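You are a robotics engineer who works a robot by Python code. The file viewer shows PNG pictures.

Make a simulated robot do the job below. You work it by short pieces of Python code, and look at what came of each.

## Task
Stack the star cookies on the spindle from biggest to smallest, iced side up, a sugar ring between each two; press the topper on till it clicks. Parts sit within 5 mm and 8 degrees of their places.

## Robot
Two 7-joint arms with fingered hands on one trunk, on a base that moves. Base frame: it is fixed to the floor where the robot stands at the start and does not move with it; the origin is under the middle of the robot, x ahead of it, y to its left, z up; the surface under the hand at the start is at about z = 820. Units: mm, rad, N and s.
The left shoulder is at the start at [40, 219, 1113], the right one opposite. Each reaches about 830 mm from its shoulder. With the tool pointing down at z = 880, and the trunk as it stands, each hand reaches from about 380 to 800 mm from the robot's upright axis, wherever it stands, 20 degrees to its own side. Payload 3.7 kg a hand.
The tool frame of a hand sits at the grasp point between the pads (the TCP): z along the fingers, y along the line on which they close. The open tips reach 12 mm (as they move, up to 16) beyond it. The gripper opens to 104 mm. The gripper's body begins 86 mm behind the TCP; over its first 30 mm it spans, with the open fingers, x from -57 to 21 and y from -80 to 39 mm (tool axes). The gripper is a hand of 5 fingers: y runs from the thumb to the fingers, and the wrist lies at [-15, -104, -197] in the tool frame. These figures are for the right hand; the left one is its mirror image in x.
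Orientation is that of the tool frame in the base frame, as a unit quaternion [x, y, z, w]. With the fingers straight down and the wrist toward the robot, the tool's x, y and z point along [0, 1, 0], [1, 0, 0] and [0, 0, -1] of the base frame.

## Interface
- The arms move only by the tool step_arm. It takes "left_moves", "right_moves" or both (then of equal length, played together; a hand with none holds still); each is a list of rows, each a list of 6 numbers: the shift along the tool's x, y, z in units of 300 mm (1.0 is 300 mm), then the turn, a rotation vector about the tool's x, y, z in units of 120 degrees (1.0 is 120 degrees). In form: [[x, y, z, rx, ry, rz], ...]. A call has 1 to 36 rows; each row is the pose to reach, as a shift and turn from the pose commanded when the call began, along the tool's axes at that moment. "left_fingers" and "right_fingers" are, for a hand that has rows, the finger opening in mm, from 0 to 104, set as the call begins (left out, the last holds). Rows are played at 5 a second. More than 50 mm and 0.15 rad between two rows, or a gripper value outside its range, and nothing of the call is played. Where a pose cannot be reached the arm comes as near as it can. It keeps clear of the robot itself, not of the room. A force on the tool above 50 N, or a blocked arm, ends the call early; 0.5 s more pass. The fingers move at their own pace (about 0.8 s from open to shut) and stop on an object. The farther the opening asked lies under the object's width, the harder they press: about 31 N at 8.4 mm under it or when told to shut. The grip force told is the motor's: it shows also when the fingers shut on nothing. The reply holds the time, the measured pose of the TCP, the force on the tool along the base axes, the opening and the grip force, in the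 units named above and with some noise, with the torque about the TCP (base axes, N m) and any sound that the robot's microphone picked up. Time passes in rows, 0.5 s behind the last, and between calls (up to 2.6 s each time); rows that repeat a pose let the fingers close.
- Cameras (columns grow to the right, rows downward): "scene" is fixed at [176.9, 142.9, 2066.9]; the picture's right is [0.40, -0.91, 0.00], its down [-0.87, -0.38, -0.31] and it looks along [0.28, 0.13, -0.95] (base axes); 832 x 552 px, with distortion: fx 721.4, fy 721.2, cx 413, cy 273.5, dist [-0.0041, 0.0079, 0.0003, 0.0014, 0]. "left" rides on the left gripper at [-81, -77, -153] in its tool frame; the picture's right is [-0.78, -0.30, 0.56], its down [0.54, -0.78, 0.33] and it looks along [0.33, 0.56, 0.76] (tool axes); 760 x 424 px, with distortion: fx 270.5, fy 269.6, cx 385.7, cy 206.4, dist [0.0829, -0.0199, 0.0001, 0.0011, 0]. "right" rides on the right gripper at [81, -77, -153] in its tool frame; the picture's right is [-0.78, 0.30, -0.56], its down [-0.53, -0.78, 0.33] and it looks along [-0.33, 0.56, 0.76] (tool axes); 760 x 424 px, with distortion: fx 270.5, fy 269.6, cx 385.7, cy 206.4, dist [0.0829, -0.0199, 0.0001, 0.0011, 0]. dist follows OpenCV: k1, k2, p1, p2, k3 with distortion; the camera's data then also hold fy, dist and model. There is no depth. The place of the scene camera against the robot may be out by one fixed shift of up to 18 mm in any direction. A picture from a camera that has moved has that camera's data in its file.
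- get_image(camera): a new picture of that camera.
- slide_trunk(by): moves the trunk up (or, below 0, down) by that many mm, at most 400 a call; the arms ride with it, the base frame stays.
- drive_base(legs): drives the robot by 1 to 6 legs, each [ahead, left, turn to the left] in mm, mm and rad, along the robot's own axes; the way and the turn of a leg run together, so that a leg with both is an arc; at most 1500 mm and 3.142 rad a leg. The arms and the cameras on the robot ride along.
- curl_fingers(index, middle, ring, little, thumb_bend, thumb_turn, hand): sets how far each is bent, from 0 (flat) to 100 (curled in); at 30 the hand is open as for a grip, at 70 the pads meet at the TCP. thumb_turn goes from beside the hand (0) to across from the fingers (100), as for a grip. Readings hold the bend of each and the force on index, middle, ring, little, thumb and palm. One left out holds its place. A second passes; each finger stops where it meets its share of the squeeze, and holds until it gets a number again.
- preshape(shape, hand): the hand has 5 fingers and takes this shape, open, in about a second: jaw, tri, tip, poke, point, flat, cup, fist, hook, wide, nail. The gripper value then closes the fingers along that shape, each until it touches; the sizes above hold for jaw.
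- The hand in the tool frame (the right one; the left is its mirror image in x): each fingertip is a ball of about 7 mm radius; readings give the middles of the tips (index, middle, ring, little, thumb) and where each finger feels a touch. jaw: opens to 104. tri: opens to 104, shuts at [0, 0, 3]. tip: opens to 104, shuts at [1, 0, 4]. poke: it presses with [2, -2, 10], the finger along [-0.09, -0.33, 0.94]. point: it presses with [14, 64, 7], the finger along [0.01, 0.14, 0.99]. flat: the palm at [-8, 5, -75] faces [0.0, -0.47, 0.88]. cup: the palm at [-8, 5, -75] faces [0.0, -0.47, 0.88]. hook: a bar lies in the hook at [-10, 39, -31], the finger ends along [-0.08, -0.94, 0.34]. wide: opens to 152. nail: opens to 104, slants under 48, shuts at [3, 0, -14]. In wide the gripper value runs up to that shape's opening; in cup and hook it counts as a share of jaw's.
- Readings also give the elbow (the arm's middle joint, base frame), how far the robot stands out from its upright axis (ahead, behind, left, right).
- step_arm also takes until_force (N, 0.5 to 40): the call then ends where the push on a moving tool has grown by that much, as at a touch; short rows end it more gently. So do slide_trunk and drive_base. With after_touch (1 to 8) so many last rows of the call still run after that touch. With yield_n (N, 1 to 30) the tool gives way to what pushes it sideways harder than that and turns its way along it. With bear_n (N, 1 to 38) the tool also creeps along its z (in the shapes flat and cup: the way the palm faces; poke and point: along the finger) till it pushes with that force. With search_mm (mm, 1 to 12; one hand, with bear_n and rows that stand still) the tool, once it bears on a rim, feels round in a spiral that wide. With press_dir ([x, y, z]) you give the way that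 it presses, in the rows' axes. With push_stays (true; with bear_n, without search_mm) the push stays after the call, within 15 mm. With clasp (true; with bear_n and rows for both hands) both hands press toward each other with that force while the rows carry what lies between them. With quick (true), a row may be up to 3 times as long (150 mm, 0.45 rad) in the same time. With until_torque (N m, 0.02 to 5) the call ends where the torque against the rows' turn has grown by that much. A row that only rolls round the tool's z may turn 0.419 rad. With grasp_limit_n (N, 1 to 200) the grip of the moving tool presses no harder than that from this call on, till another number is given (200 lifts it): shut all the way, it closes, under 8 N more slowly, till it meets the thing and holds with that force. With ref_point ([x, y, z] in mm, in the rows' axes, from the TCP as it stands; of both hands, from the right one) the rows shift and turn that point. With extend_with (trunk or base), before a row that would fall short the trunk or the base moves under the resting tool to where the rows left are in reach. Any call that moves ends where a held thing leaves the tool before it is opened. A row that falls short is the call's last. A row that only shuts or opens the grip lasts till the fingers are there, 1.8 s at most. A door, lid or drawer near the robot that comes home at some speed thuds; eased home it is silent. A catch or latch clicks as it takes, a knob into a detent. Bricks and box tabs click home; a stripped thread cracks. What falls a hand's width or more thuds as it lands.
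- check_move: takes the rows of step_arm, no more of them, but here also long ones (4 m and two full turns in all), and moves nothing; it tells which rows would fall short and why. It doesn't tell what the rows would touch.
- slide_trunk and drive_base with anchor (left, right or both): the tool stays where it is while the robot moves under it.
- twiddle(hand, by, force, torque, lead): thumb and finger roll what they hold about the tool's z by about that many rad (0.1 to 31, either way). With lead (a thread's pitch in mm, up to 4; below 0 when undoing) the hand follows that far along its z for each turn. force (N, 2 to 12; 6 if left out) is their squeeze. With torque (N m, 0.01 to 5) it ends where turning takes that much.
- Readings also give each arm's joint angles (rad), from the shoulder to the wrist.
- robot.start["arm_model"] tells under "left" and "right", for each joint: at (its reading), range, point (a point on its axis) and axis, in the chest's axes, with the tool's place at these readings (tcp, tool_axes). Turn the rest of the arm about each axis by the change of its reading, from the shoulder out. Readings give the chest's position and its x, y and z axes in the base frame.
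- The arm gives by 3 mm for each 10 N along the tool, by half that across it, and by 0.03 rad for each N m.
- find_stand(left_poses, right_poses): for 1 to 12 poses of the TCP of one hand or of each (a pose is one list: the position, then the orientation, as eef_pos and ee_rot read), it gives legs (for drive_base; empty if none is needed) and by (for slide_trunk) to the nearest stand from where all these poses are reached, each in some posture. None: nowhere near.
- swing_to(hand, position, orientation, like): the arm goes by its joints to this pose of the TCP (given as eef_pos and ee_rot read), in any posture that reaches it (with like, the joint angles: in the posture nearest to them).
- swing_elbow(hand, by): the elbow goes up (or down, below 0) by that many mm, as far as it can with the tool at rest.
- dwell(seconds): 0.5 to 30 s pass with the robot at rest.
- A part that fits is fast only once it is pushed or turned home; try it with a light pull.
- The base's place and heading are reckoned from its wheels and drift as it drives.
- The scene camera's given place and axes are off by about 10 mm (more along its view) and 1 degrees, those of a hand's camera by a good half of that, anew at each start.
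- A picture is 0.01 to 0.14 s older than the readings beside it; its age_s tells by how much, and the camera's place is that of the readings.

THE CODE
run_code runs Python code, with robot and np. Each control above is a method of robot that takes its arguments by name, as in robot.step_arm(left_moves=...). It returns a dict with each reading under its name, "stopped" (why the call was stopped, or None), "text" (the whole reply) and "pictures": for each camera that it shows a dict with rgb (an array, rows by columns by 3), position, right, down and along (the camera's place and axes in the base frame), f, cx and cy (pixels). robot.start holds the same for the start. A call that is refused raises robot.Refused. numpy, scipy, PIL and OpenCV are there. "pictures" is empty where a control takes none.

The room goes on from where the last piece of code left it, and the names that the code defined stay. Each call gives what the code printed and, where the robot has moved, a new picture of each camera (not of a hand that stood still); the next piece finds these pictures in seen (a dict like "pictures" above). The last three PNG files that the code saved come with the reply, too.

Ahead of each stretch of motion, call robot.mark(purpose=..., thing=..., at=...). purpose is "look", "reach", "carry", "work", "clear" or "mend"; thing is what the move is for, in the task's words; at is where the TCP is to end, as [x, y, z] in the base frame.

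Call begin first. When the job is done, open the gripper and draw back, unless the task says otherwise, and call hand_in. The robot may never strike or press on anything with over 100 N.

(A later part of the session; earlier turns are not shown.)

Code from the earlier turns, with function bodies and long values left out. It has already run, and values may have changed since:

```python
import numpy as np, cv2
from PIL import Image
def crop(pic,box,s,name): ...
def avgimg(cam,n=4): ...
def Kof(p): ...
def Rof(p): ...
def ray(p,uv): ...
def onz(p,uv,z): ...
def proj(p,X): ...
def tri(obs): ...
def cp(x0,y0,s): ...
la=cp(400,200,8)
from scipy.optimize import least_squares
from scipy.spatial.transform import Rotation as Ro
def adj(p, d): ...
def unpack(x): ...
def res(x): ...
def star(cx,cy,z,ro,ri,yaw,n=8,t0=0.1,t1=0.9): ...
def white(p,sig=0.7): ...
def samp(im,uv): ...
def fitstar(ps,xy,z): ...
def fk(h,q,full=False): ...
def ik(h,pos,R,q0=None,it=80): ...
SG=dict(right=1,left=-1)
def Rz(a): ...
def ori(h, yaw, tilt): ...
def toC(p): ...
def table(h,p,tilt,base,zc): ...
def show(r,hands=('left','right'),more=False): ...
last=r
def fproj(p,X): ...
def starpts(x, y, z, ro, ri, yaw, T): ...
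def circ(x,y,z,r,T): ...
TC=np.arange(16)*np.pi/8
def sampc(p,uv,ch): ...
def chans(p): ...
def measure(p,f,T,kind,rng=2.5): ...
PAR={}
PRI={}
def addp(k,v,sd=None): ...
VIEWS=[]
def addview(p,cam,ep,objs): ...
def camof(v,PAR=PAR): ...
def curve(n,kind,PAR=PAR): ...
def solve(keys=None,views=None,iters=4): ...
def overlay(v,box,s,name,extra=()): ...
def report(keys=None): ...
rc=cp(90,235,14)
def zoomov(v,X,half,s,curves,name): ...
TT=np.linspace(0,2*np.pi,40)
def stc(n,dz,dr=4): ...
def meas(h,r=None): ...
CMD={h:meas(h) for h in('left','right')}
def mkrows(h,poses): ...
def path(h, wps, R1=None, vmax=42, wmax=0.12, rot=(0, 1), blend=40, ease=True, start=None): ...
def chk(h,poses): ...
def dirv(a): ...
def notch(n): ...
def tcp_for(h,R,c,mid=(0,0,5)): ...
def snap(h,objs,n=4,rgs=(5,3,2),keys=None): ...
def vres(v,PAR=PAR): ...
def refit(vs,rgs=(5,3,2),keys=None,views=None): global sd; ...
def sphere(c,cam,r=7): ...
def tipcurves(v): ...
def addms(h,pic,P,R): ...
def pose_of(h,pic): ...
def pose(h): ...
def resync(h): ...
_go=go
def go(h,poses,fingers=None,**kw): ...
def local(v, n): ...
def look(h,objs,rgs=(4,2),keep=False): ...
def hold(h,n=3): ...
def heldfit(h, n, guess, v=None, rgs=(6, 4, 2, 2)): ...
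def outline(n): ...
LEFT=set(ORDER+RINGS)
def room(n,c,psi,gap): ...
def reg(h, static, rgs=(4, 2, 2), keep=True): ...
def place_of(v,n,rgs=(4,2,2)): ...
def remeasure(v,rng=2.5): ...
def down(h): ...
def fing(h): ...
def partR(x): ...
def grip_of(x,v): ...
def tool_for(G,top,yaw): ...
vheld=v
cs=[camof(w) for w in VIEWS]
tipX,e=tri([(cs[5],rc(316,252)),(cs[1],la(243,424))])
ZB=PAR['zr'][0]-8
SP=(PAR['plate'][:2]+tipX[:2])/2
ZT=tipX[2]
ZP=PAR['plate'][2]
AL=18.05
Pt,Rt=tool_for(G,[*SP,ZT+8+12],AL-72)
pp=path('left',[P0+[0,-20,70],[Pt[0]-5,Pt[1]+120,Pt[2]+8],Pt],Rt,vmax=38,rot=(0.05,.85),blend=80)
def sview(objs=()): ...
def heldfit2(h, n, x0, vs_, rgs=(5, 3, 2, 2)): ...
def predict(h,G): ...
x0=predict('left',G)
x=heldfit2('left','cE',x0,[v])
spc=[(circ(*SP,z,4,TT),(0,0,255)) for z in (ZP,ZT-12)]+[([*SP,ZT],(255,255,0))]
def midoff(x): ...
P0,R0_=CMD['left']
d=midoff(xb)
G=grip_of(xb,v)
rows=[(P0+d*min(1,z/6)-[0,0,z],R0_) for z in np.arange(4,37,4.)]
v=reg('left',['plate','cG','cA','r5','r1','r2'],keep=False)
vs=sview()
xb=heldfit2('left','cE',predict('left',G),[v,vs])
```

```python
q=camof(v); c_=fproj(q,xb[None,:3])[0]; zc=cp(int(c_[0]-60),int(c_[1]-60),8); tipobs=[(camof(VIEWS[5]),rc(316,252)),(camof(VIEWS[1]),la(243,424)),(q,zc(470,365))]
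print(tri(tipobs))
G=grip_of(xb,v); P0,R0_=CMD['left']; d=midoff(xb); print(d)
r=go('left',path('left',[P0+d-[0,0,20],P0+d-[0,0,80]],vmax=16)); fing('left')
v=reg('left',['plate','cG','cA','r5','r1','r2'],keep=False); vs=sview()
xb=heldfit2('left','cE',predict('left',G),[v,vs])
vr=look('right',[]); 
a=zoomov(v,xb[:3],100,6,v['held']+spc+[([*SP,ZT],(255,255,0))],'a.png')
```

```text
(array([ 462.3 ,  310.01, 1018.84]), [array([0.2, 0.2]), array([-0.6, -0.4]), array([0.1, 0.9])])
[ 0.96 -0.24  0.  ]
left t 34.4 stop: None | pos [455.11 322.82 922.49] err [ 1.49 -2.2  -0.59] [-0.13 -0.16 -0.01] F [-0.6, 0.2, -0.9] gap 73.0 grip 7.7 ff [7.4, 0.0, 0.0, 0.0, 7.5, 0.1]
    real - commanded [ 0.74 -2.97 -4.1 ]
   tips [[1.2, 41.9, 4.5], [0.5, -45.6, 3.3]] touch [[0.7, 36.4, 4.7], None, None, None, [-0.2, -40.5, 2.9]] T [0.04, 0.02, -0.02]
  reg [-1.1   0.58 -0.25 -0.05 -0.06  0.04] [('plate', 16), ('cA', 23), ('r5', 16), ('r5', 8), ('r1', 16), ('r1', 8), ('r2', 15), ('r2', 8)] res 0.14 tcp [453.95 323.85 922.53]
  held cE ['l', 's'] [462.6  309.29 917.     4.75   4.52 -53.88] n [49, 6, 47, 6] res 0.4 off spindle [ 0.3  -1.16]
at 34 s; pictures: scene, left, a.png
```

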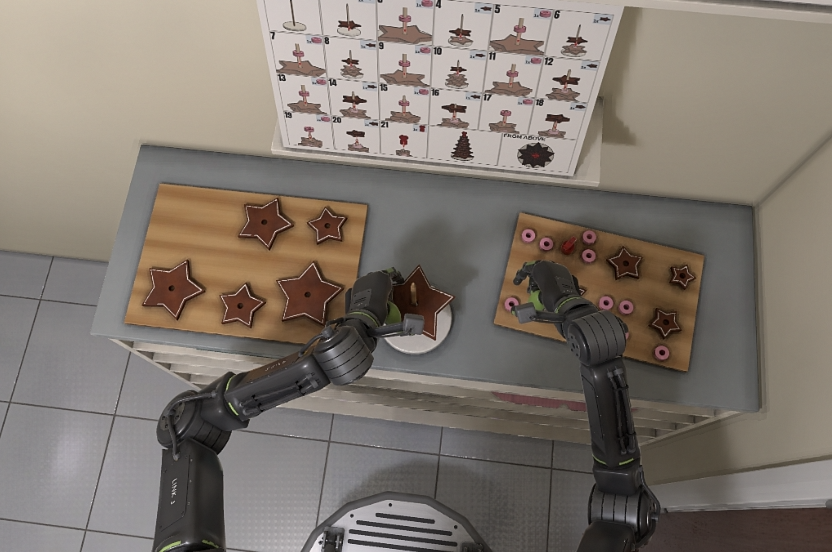

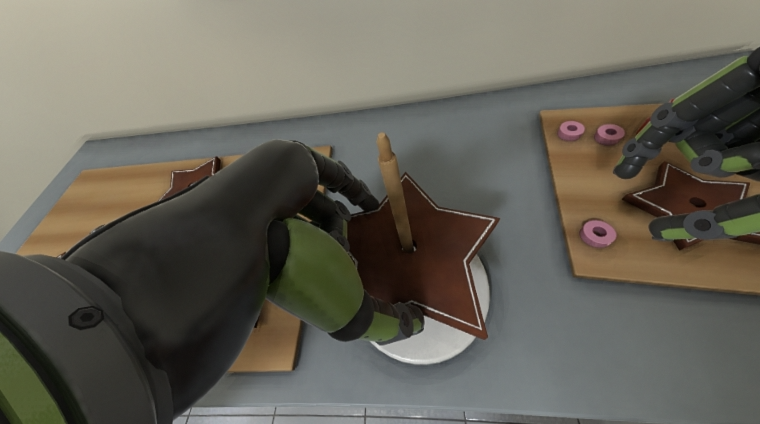

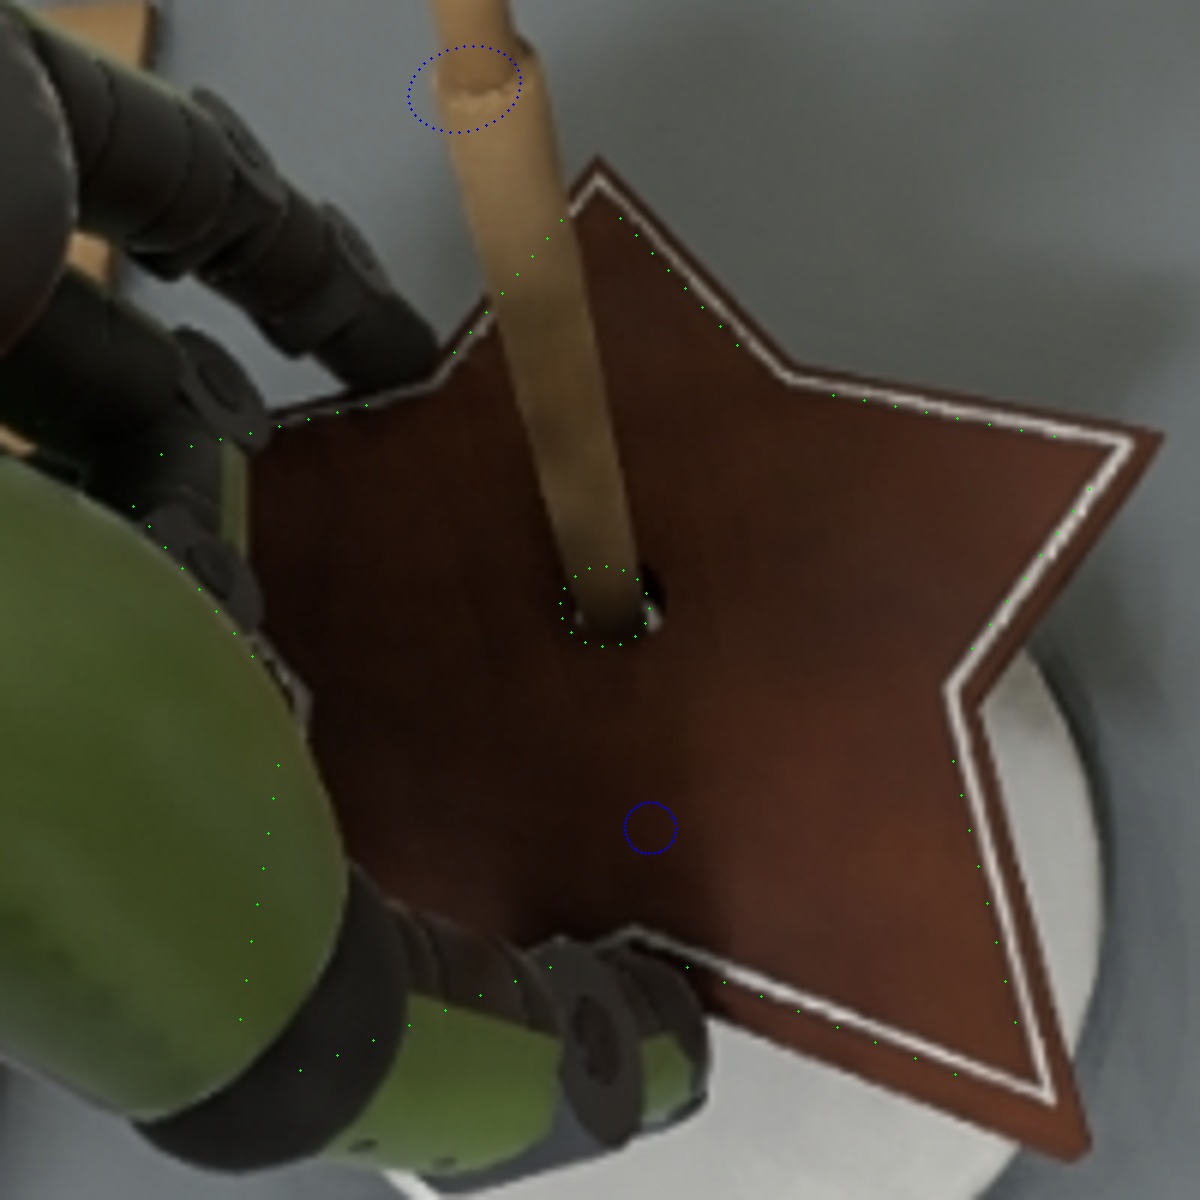

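```python
NV=[0]
def look(h,objs,rgs=(4,2),keep=False):
    NV[0]+=1; v=dict(p=avgimg(h,4),cam=h[0],ep=1,objs=list(objs),k='vv%d'%NV[0],M=[])
    PAR[v['k']]=np.zeros(6); PRI[v['k']]=(np.zeros(6),np.array([1.0]*3+[.12]*3))
    v['pose']=pose_of(h,v['p']); v['tips']=np.array(last[h+'_fingertips'])
    if keep: VIEWS.append(v)
    remeasure(v,rgs[0]); return v
def reg(h,static,rgs=(5,3,2),keep=True):
    v=look(h,static,rgs,keep=keep)
    for rg in rgs: remeasure(v,rg); solve(keys=[v['k']],views=[v],iters=2)
    v['pose']=pose_of(h,adj(v['p'],PAR[v['k']])); CMD[h]=v['pose']
    print('  reg',PAR[v['k']],sorted(set(m[0] for m in v['M'])),'res',np.median(np.abs(vres(v))).round(2) if v['M'] else None,'tcp',v['pose'][0])
    return v
PAR.pop('vx',None); PRI.pop('vx',None)
def go(h,poses,fingers=None,**kw): return _go(h,poses,fingers,**kw)
G=grip_of(xb,v); P0,R0_=CMD['left']; d=midoff(xb); print(d)
zs=ZP+12.1
r=go('left',path('left',[P0+d-[0,0,20],np.r_[(P0+d)[:2],zs+8]],vmax=16))
P0,R0_=CMD['left']
r=go('left',[(P0-[0,0,z],R0_) for z in np.arange(1.5,10,1.5)],until_force=3); fing('left')
v=reg('left',['plate','cA','r5','r1','r2'],keep=False); vs=sview()
xb=heldfit2('left','cE',predict('left',G),[v,vs])
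a=zoomov(v,xb[:3],120,5,v['held']+spc+[([*SP,ZT],(255,255,0))],'a.png')
crop(avgimg('right'),(0,100,330,400),4,'b.png')
```

```text
[0.02 0.83 0.  ]
left t 36.0 stop: None | pos [454.56 326.6  854.58] err [0.59 1.93 1.61] [ 0.12 -0.1  -0.05] F [0.2, 0.1, -1.6] gap 74.3 grip 7.8 ff [7.7, 0.0, 0.0, 0.0, 7.7, 0.1]
left t 38.0 stop: stopped in row 6 (left hand): the force on the tool changed by as much as was asked; the commanded pose now lies on the row's line, as far along as the tool got | pos [455.32 324.99 847.27] err [ 0.76 -1.61  1.7 ] [-0.13  0.09 -0.03] F [-0.2, 0.2, 0.7] gap 74.2 grip 8.1 ff [8.0, 0.0, 0.0, 0.1, 8.8, 0.1]
   tips [[1.2, 41.9, 4.5], [-0.8, -46.0, 2.6]] touch [[0.6, 37.1, 3.6], None, None, None, [0.0, -42.1, 3.9]] T [-0.06, 0.03, 0.02]
  reg [-0.77  0.25 -0.21 -0.05 -0.07 -0.01] ['cA', 'plate', 'r1', 'r2', 'r5'] res 0.22 tcp [454.55 325.77 847.4 ]
  held cE ['l', 's'] [463.56 310.92 844.37  -0.55   1.66 -53.12] n [49, 3, 47, 1] res 0.3 off spindle [1.26 0.47]
at 38 s; pictures: scene, left, a.png, b.png
```

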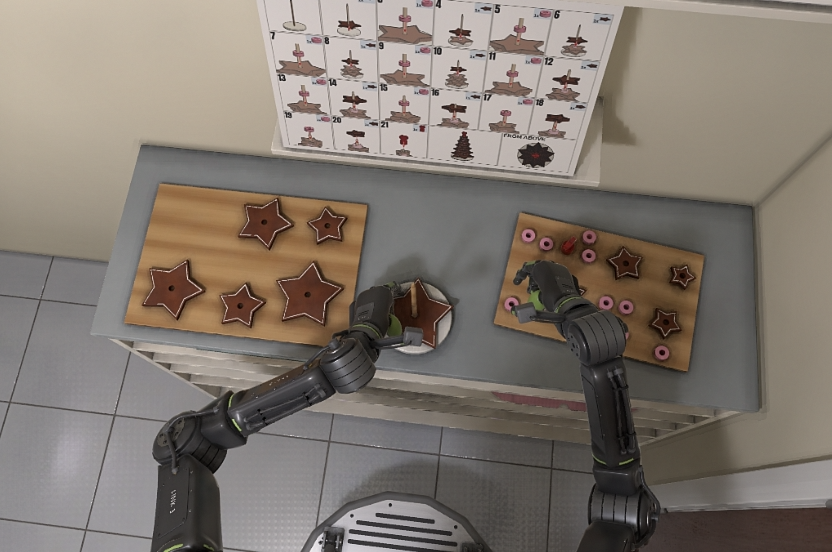

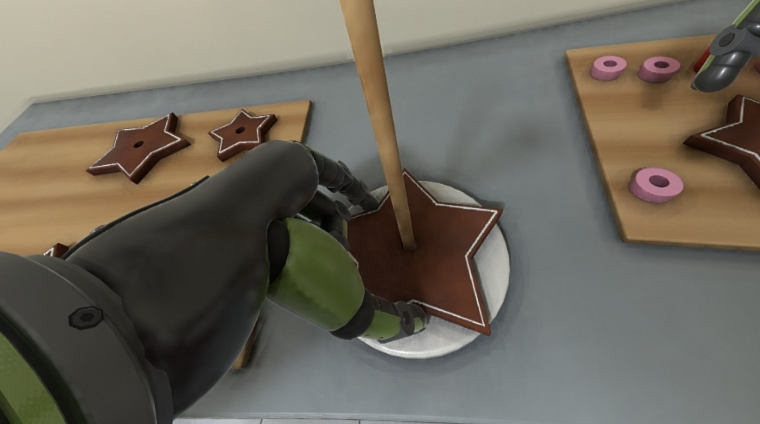

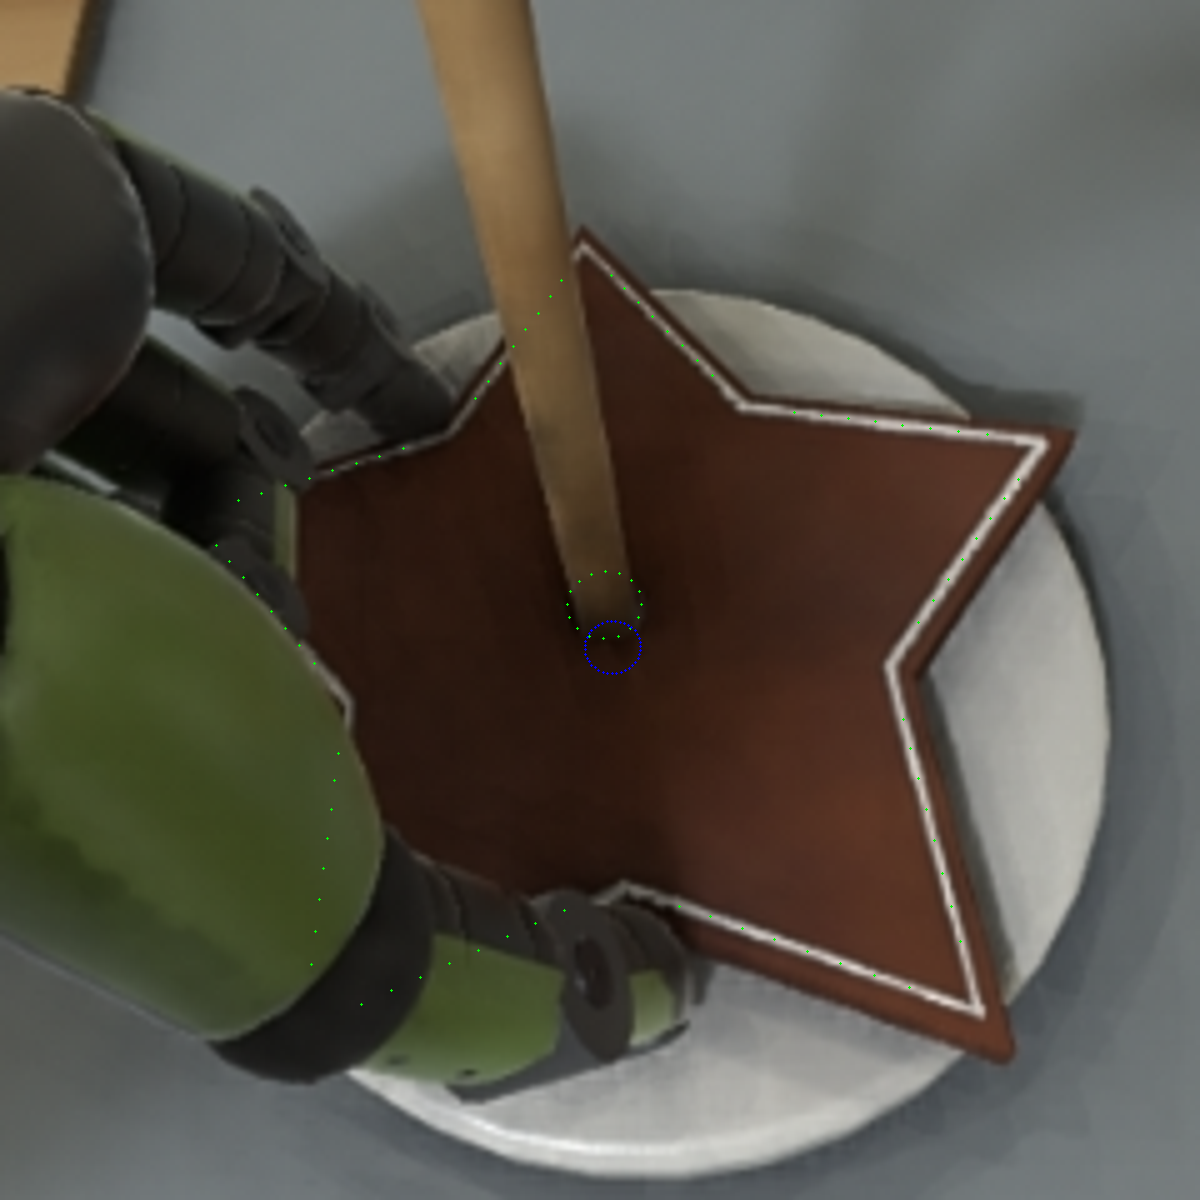

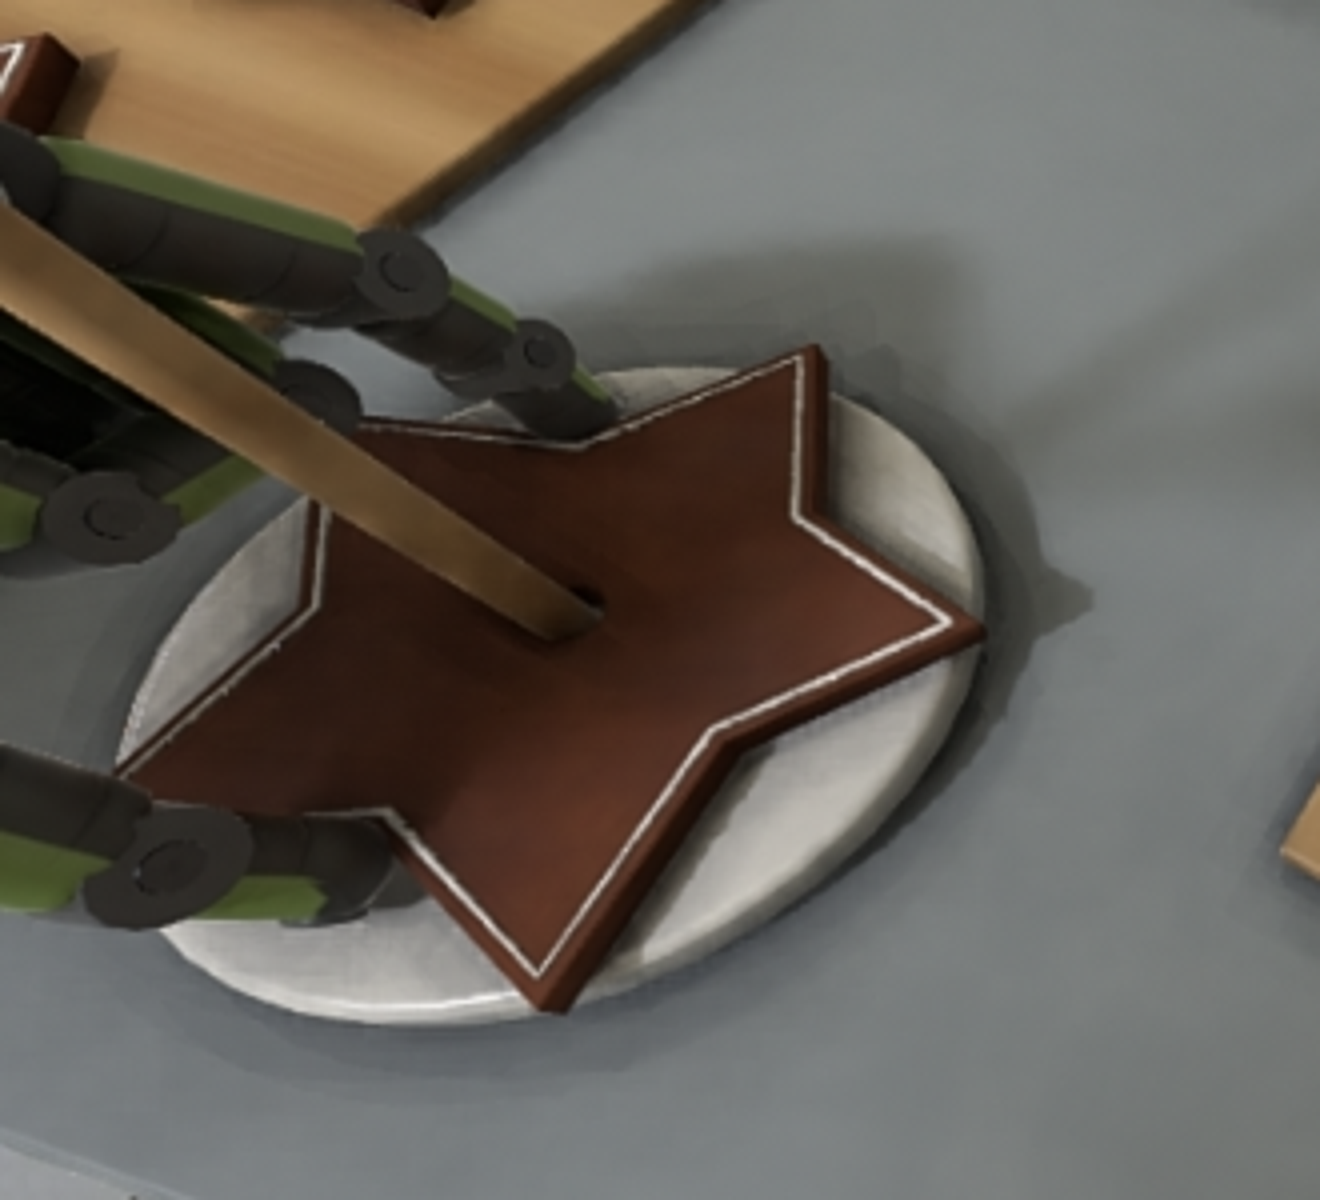

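```python
ZG=ZB+9.7   # tool height at which the open tips touch the board
def cookie_grasp(h,n,near,tilt=22):
    a=PAR[n]; off,gap=notch(n); sg=-SG[h]
    psi=a[2]+18*sg; psi+=72*np.round((near-psi)/72); R=ori(h,psi,tilt)
    c_=np.r_[a[:2],0]+off*dirv(psi+90*sg); P=tcp_for(h,R,c_,(0,0,4.3)); P[2]=ZG
    return P,R,gap,psi,c_
def f3(p): return [float(round(a,1)) for a in p]
gP,gR,gap,psi,c_=cookie_grasp('left','cG',30); print(gP,gap,psi,room('cG',c_,psi,86))
P0,R0_=CMD['left']
robot.mark(purpose='clear',thing='biggest star cookie',at=f3(P0+[0,0,25]+10*dirv(126)))
up=P0+[0,0,24]+10*dirv(126)
r=go('left',hold('left',2)+[(P0+(up-P0)*t,R0_) for t in(.25,.6,1)],fingers=87)
robot.mark(purpose='reach',thing='second star cookie',at=f3(gP))
r=go('left',path('left',[up+[-15,50,12],gP+[0,0,40],gP+[0,0,16]],gR,vmax=38)); show(r,['left'],True)
v=reg('left',['plate','cG','cH','cF','cA','r5','r1','r2'])
STK={}
def stackfit(n,z,yaw,hands=(),vs_=None):
    vs_=vs_ or [sview()]
    x=heldfit2(None,n,[*SP,z,0,0,yaw],vs_); STK[n]=x; return x
vr=reg('right',['cH','cF','r5','r1'],keep=False)
xs=stackfit('cE',843,18,vs_=[sview(),v,vr])
overlay(v,(0,0,760,424),2,'a.png',extra=[v['held'][0][0]])
```

```text
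[410.99 512.56 836.95] 71.45815303591586 35.84917668383835 [(np.float64(54.6), 'cH'), (np.float64(72.5), 'cJ')]
left t 40.1 stop: None | pos [447.82 331.87 870.8 ] err [-0.85 -2.   -0.6 ] [-0.04 -0.18  0.03] F [0.5, 0.5, 0.2] gap 86.4 grip 0.2 ff [0.0, 0.0, 0.1, 0.0, 0.0, 0.0]
left t 42.8 stop: None | pos [412.82 513.68 853.87] err [1.83 1.12 0.92] [-0.14 -0.13 -0.23] F [-0.5, 0.2, -0.8] gap 86.4 grip 0.1 ff [0.1, 0.0, 0.1, 0.0, 0.1, 0.0]
t 42.8 stopped None
left [411.6 513.5 855.4] F [-0.5  0.2 -0.8] T [-0.01, 0.04, 0.07] gap 86.4 grip 0.1 ff [0.1, 0.0, 0.1, 0.0, 0.1, 0.0]
   tips [[1.0, 50.1, 4.1], [8.9, -4.8, -47.9], [24.4, -6.7, -56.8], [36.8, -7.7, -61.9], [0.1, -51.4, 2.5]] bend [36.0, 93.0, 95.0, 97.0, 37.0, 98.0] 
   q [0.721, 0.831, -0.698, 1.878, 0.698, -1.239, 1.168] elbow [9.1, 620.0, 956.0] rot [0.449, 0.873, -0.086, 0.171]
  reg [-0.74  0.24 -1.14 -0.01 -0.07  0.03] ['cF', 'cH', 'plate'] res 0.17 tcp [411.8  514.17 854.91]
  reg [ 0.44 -0.24  0.38  0.01  0.01 -0.04] ['cF', 'cH', 'r1', 'r5'] res 0.18 tcp [552.77 162.46 900.72]
  held cE ['s', 'l', 'r'] [463.25 310.29 843.61  -0.23   0.11  19.  ] n [76, 3, 30, 0, 76, 13] res 0.4 off spindle [ 0.95 -0.16]
at 43 s; pictures: scene, left, a.png
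```

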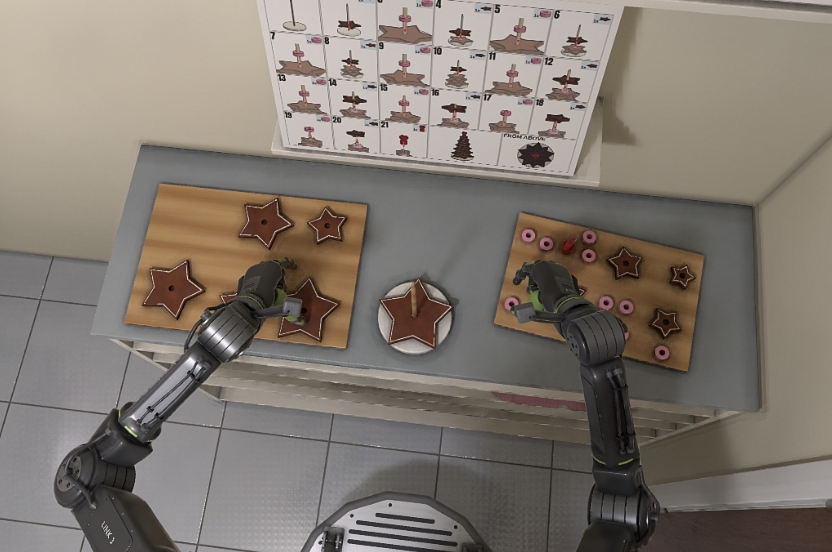

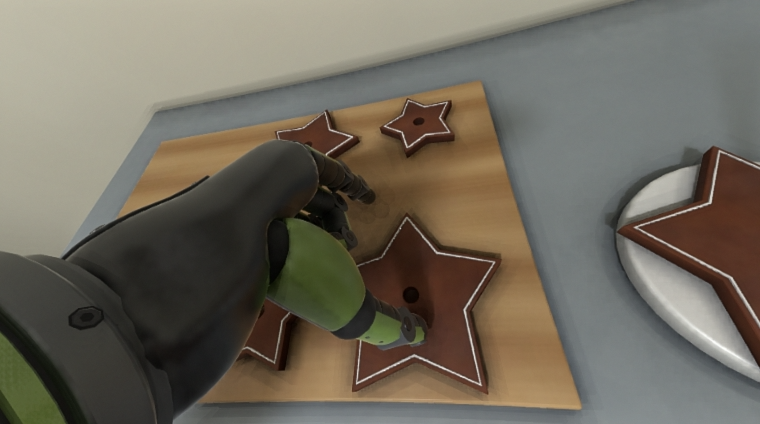

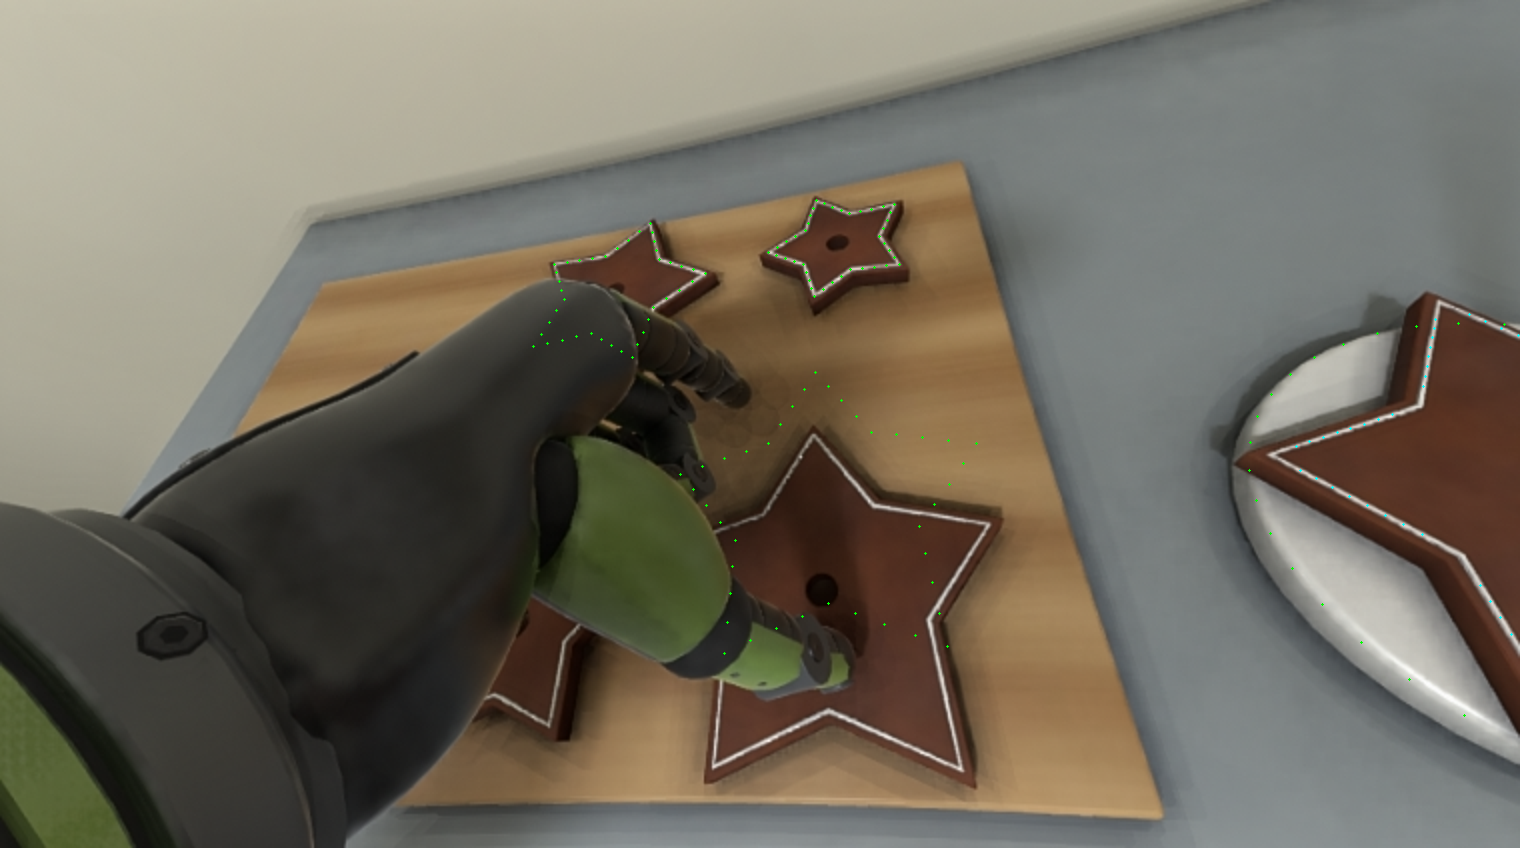

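```python
NOLD=[0]
def retire(n):
    # older pictures keep the part's old place under another name
    NOLD[0]+=1; o=n+'_%d'%NOLD[0]; PAR[o]=PAR[n].copy()
    for w in VIEWS:
        w['objs']=[o if a==n else a for a in w['objs']]; w['M']=[(o if m[0]==n else m[0],m[1],m[2]) for m in w['M']]
retire('cG')
q=camof(v); Xh=onz(q,(411,295),PAR['zi'][0]); old=PAR['cG'].copy(); PAR['cG'][:2]=Xh[:2]; place_of(v,'cG',(8,5,3,2)); print(old,PAR['cG'])
vs=sview(); 
def survey(vs,ns=None):
    PAR['none']=np.zeros(6); out=[]
    for n in sorted(ns or LEFT):
        if n=='top': continue
        w=dict(vs); w['objs']=[n]; remeasure(w,2.5); N=sum(len(m[2]) for m in w['M'])
        out.append('%s:%s'%(n,'%.1f(%d)'%(np.linalg.norm(local(w,n)[:2]-PAR[n][:2]),N) if N else '--'))
    PAR.pop('none'); print('  survey',' '.join(out))
survey(vs)
vr=reg('right',['cH','cF','r1'],keep=False); place_of(vr,'r5')
def ring_grasp(h,n,psi,tilt=25):
    R=ori(h,psi,tilt); P=tcp_for(h,R,np.r_[PAR[n][:2],0],(0,0,3.5)); P[2]=ZG; return P,R
gP,gR=ring_grasp('right','r5',18); print(gP)
robot.mark(purpose='reach',thing='sugar ring',at=f3(gP))
r=go('right',path('right',[gP+[0,0,30],gP+[0,0,11]],gR,vmax=20))
vr=reg('right',['cH','cF','r1','plate']); place_of(vr,'r5')
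a=zoomov(vr,vr['pose'][0],60,10,tipcurves(vr)+[(circ(*PAR['r5'],PAR['zr'][0],11.9,TT),(0,255,0))],'a.png')
```

```text
part cG [391.01 492.64  17.99] [32]
[420.07 500.    17.85  59.48  34.43] [391.01 492.64  17.99  59.48  34.43]
  survey cA:-- cB:0.1(40) cC:0.1(40) cD:0.0(39) cF:0.0(40) cG:0.2(32) cH:0.0(40) cI:0.1(37) cJ:0.3(7) r1:0.2(24) r2:0.1(24) r3:0.1(24) r4:0.1(24) r5:0.3(20) r6:0.1(24) r7:0.1(24) r8:-- r9:0.1(24)
  reg [ 0.39 -0.19  0.3   0.01  0.02 -0.03] ['cF', 'cH', 'r1'] res 0.18 tcp [552.69 162.43 900.76]
  part r5 [553.11 165.19] [11, 5]
[553.56 163.78 836.95]
right t 43.9 stop: None | pos [552.92 163.24 847.25] err [-0.64 -0.55 -0.7 ] [ 0.08 -0.02 -0.14] F [-0.3, 0.2, 0.3] gap 34.2 grip 0.1 ff [0.0, 0.0, 0.0, 0.0, 0.0, 0.0]
  reg [ 0.03 -1.17  0.79  0.06  0.04 -0.1 ] ['cH', 'plate', 'r1'] res 0.21 tcp [554.34 163.99 847.32]
  part r5 [553.34 165.12] [16, 8]
at 44 s; pictures: scene, right, a.png
```

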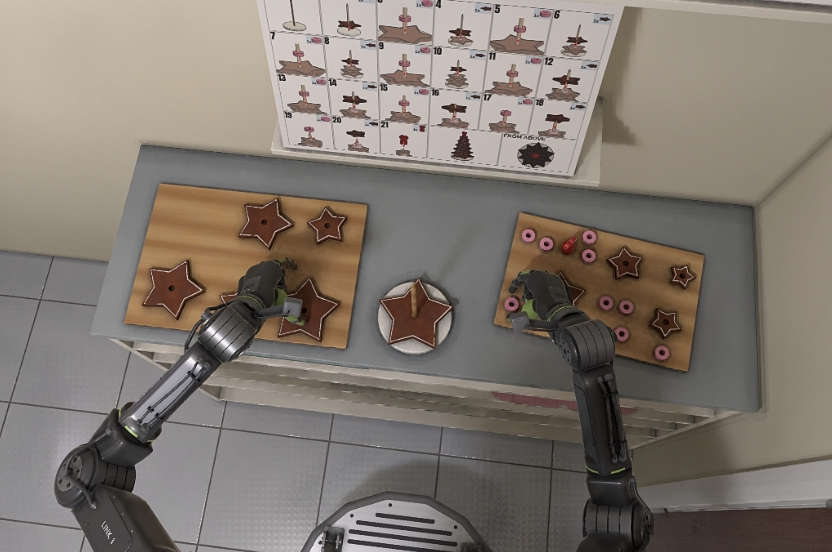

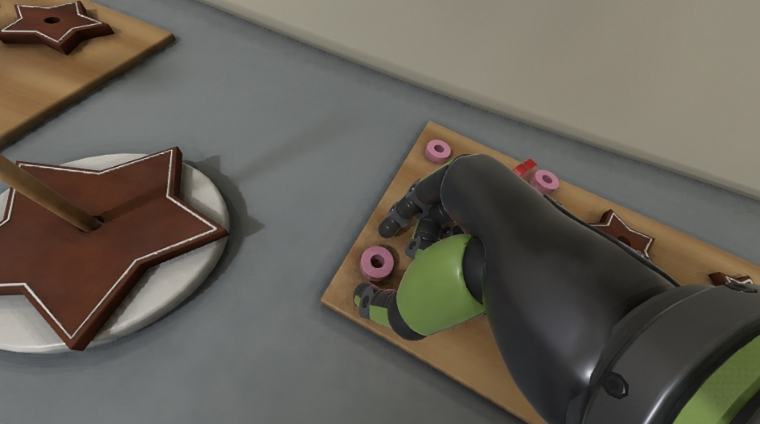

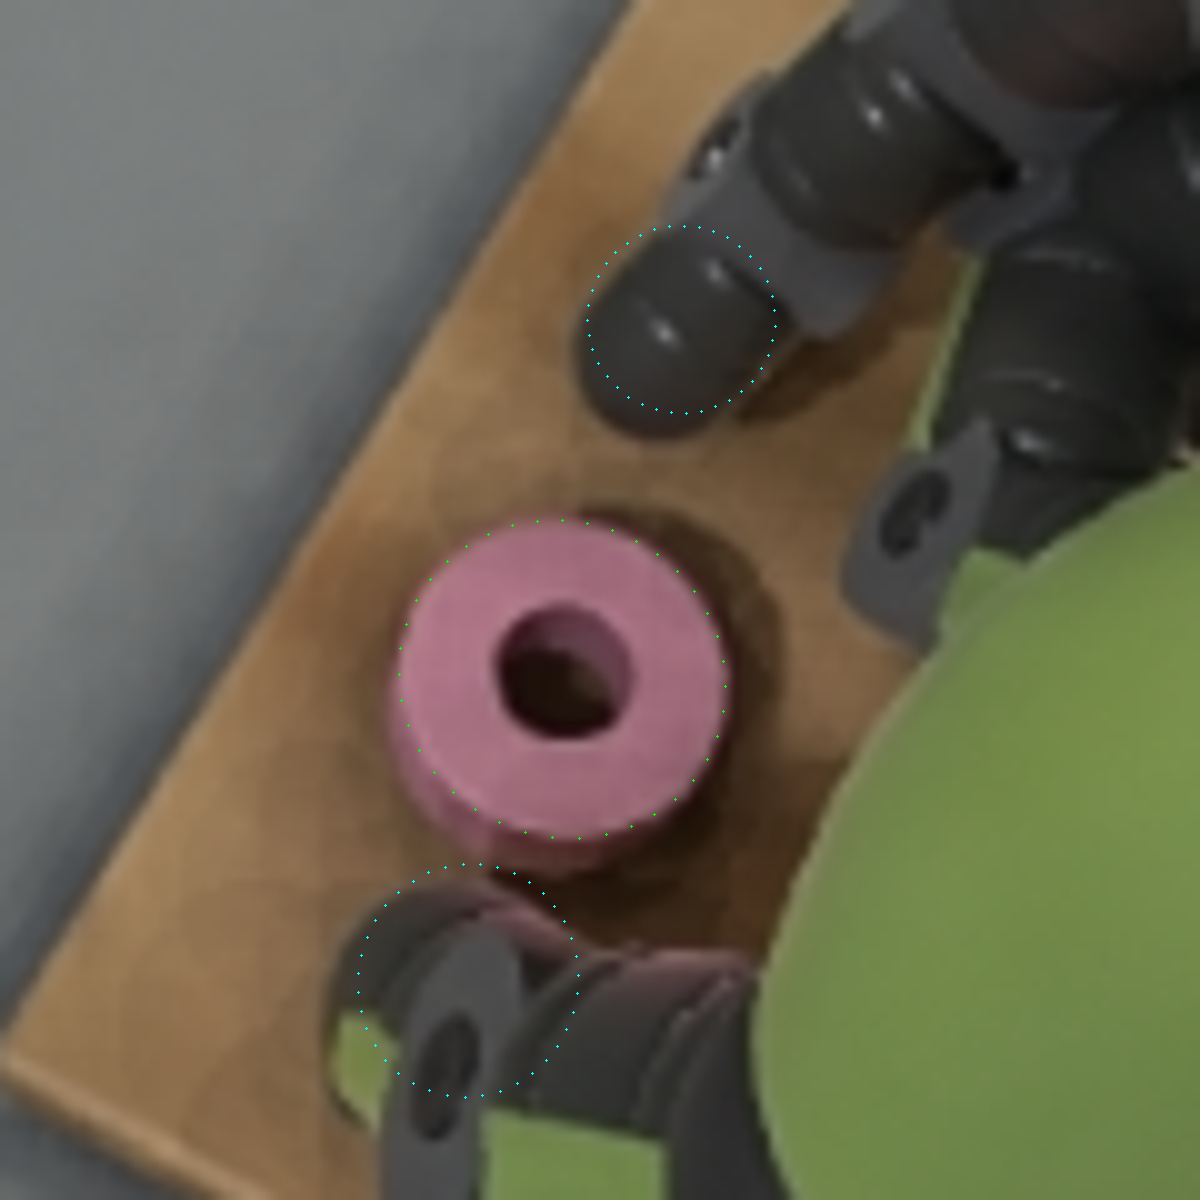

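```python
gP,gR=ring_grasp('right','r5',18); gP[:2]+=1.0*dirv(18)[:2]
def touchdown(h,gP,gR,n=4,f=3.5):
    P0=CMD[h][0]; z=P0[2]; rows=[]
    for zz in np.linspace(z,gP[2]+5,max(1,int(np.ceil((z-gP[2]-5)/6)))+1)[1:]: rows.append((np.r_[gP[:2],zz],gR))
    r=go(h,rows+[rows[-1]]*n,bear_n=f,press_dir=down(h)); fing(h); return r
def close(h,lim=8,n=4,f=3):
    r=go(h,hold(h,n),fingers=0,grasp_limit_n=lim,bear_n=f,press_dir=down(h)); fing(h); return r
r=touchdown('right',gP,gR)
vr=reg('right',['cH','r1','plate'],keep=False); place_of(vr,'r5')
a=zoomov(vr,vr['pose'][0],60,10,tipcurves(vr)+[(circ(*PAR['r5'],PAR['zr'][0],11.9,TT),(0,255,0))],'a.png')
```

```text
right t 45.4 stop: None | pos [554.41 162.65 840.44] err [-0.34 -1.37 -1.51] [ 0.03 -0.18 -0.15] F [0.1, 0.3, 3.4] gap 35.4 grip 0.1 ff [0.0, 0.1, 0.1, 0.1, 3.5, 0.0]
   tips [[0.6, 25.2, 3.7], [1.4, -24.9, 3.6]] touch [None, None, None, None, [-4.0, -27.8, 10.7]] T [-0.03, 0.14, -0.02]
  reg [-0.24 -0.48 -0.07  0.02 -0.07 -0.02] ['cH', 'plate', 'r1'] res 0.19 tcp [554.47 163.32 840.71]
  part r5 [553.23 165.18] [16, 8]
at 45 s; pictures: scene, right, a.png
```

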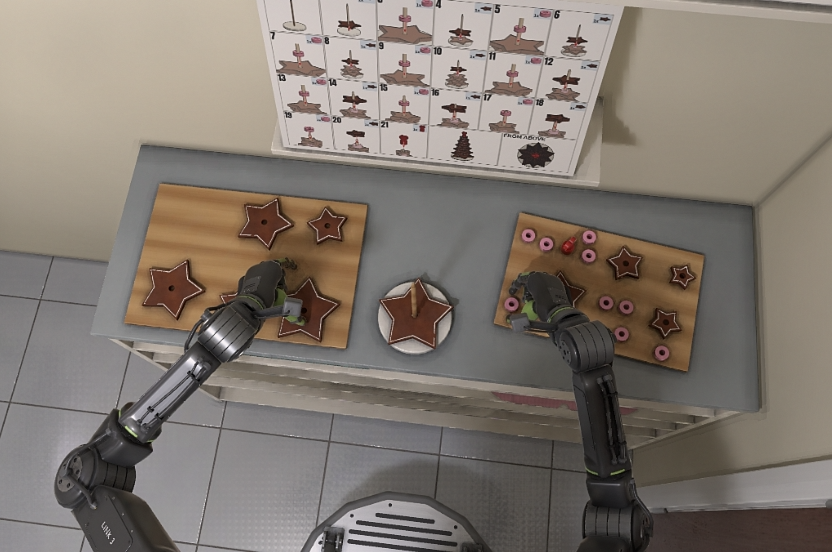

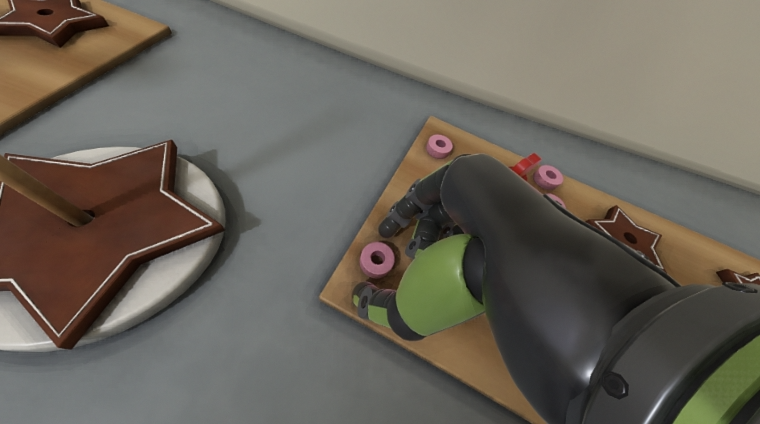

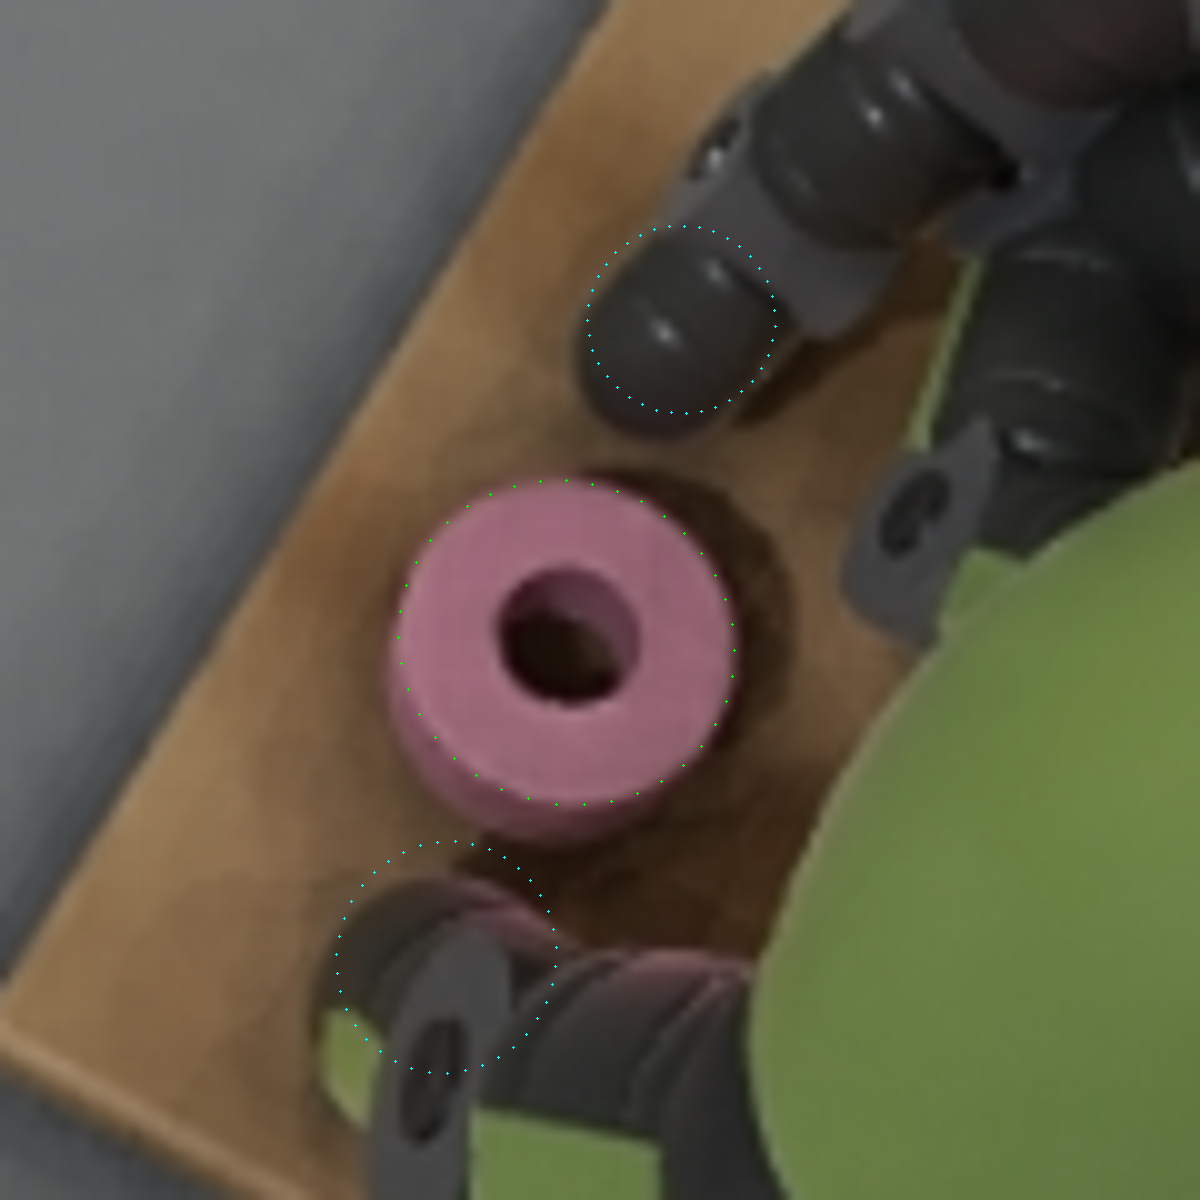

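```python
def pitch(R,psi,deg): return Ro.from_rotvec(np.radians(deg)*dirv(psi+90)).as_matrix()@R   # index side down
P0,R0_=CMD['right']; gR2=pitch(gR,18,2.0)
r=go('right',[(P0+[0,0,-0.6],gR2)]*5,fingers=0,grasp_limit_n=6,bear_n=3.5,press_dir=down('right')); fing('right')
vr=reg('right',['cH','r1','plate'],keep=False); place_of(vr,'r5')
a=zoomov(vr,vr['pose'][0],60,10,tipcurves(vr)+[(circ(*PAR['r5'],PAR['zr'][0],11.9,TT),(0,255,0))],'a.png')
```

```text
right t 46.9 stop: None | pos [553.78 163.7  841.07] err [-0.7   0.38  0.97] [-0.21 -0.08  0.11] F [-0.4, -0.6, 3.6] gap 18.7 grip 6.3 ff [7.9, 0.0, 0.0, 0.0, 6.5, 0.0]
   tips [[1.6, 14.1, 3.4], [0.0, -16.9, 2.8]] touch [[0.2, 12.3, 5.8], None, None, None, [-0.1, -11.0, 3.4]] T [0.02, -0.02, -0.02]
  reg [ 0.41 -0.51  0.54  0.    0.05 -0.05] ['cH', 'plate', 'r1'] res 0.2 tcp [554.73 163.62 840.97]
  part r5 [551.87 165.33] [9, 6]
at 47 s; pictures: scene, right, a.png
```

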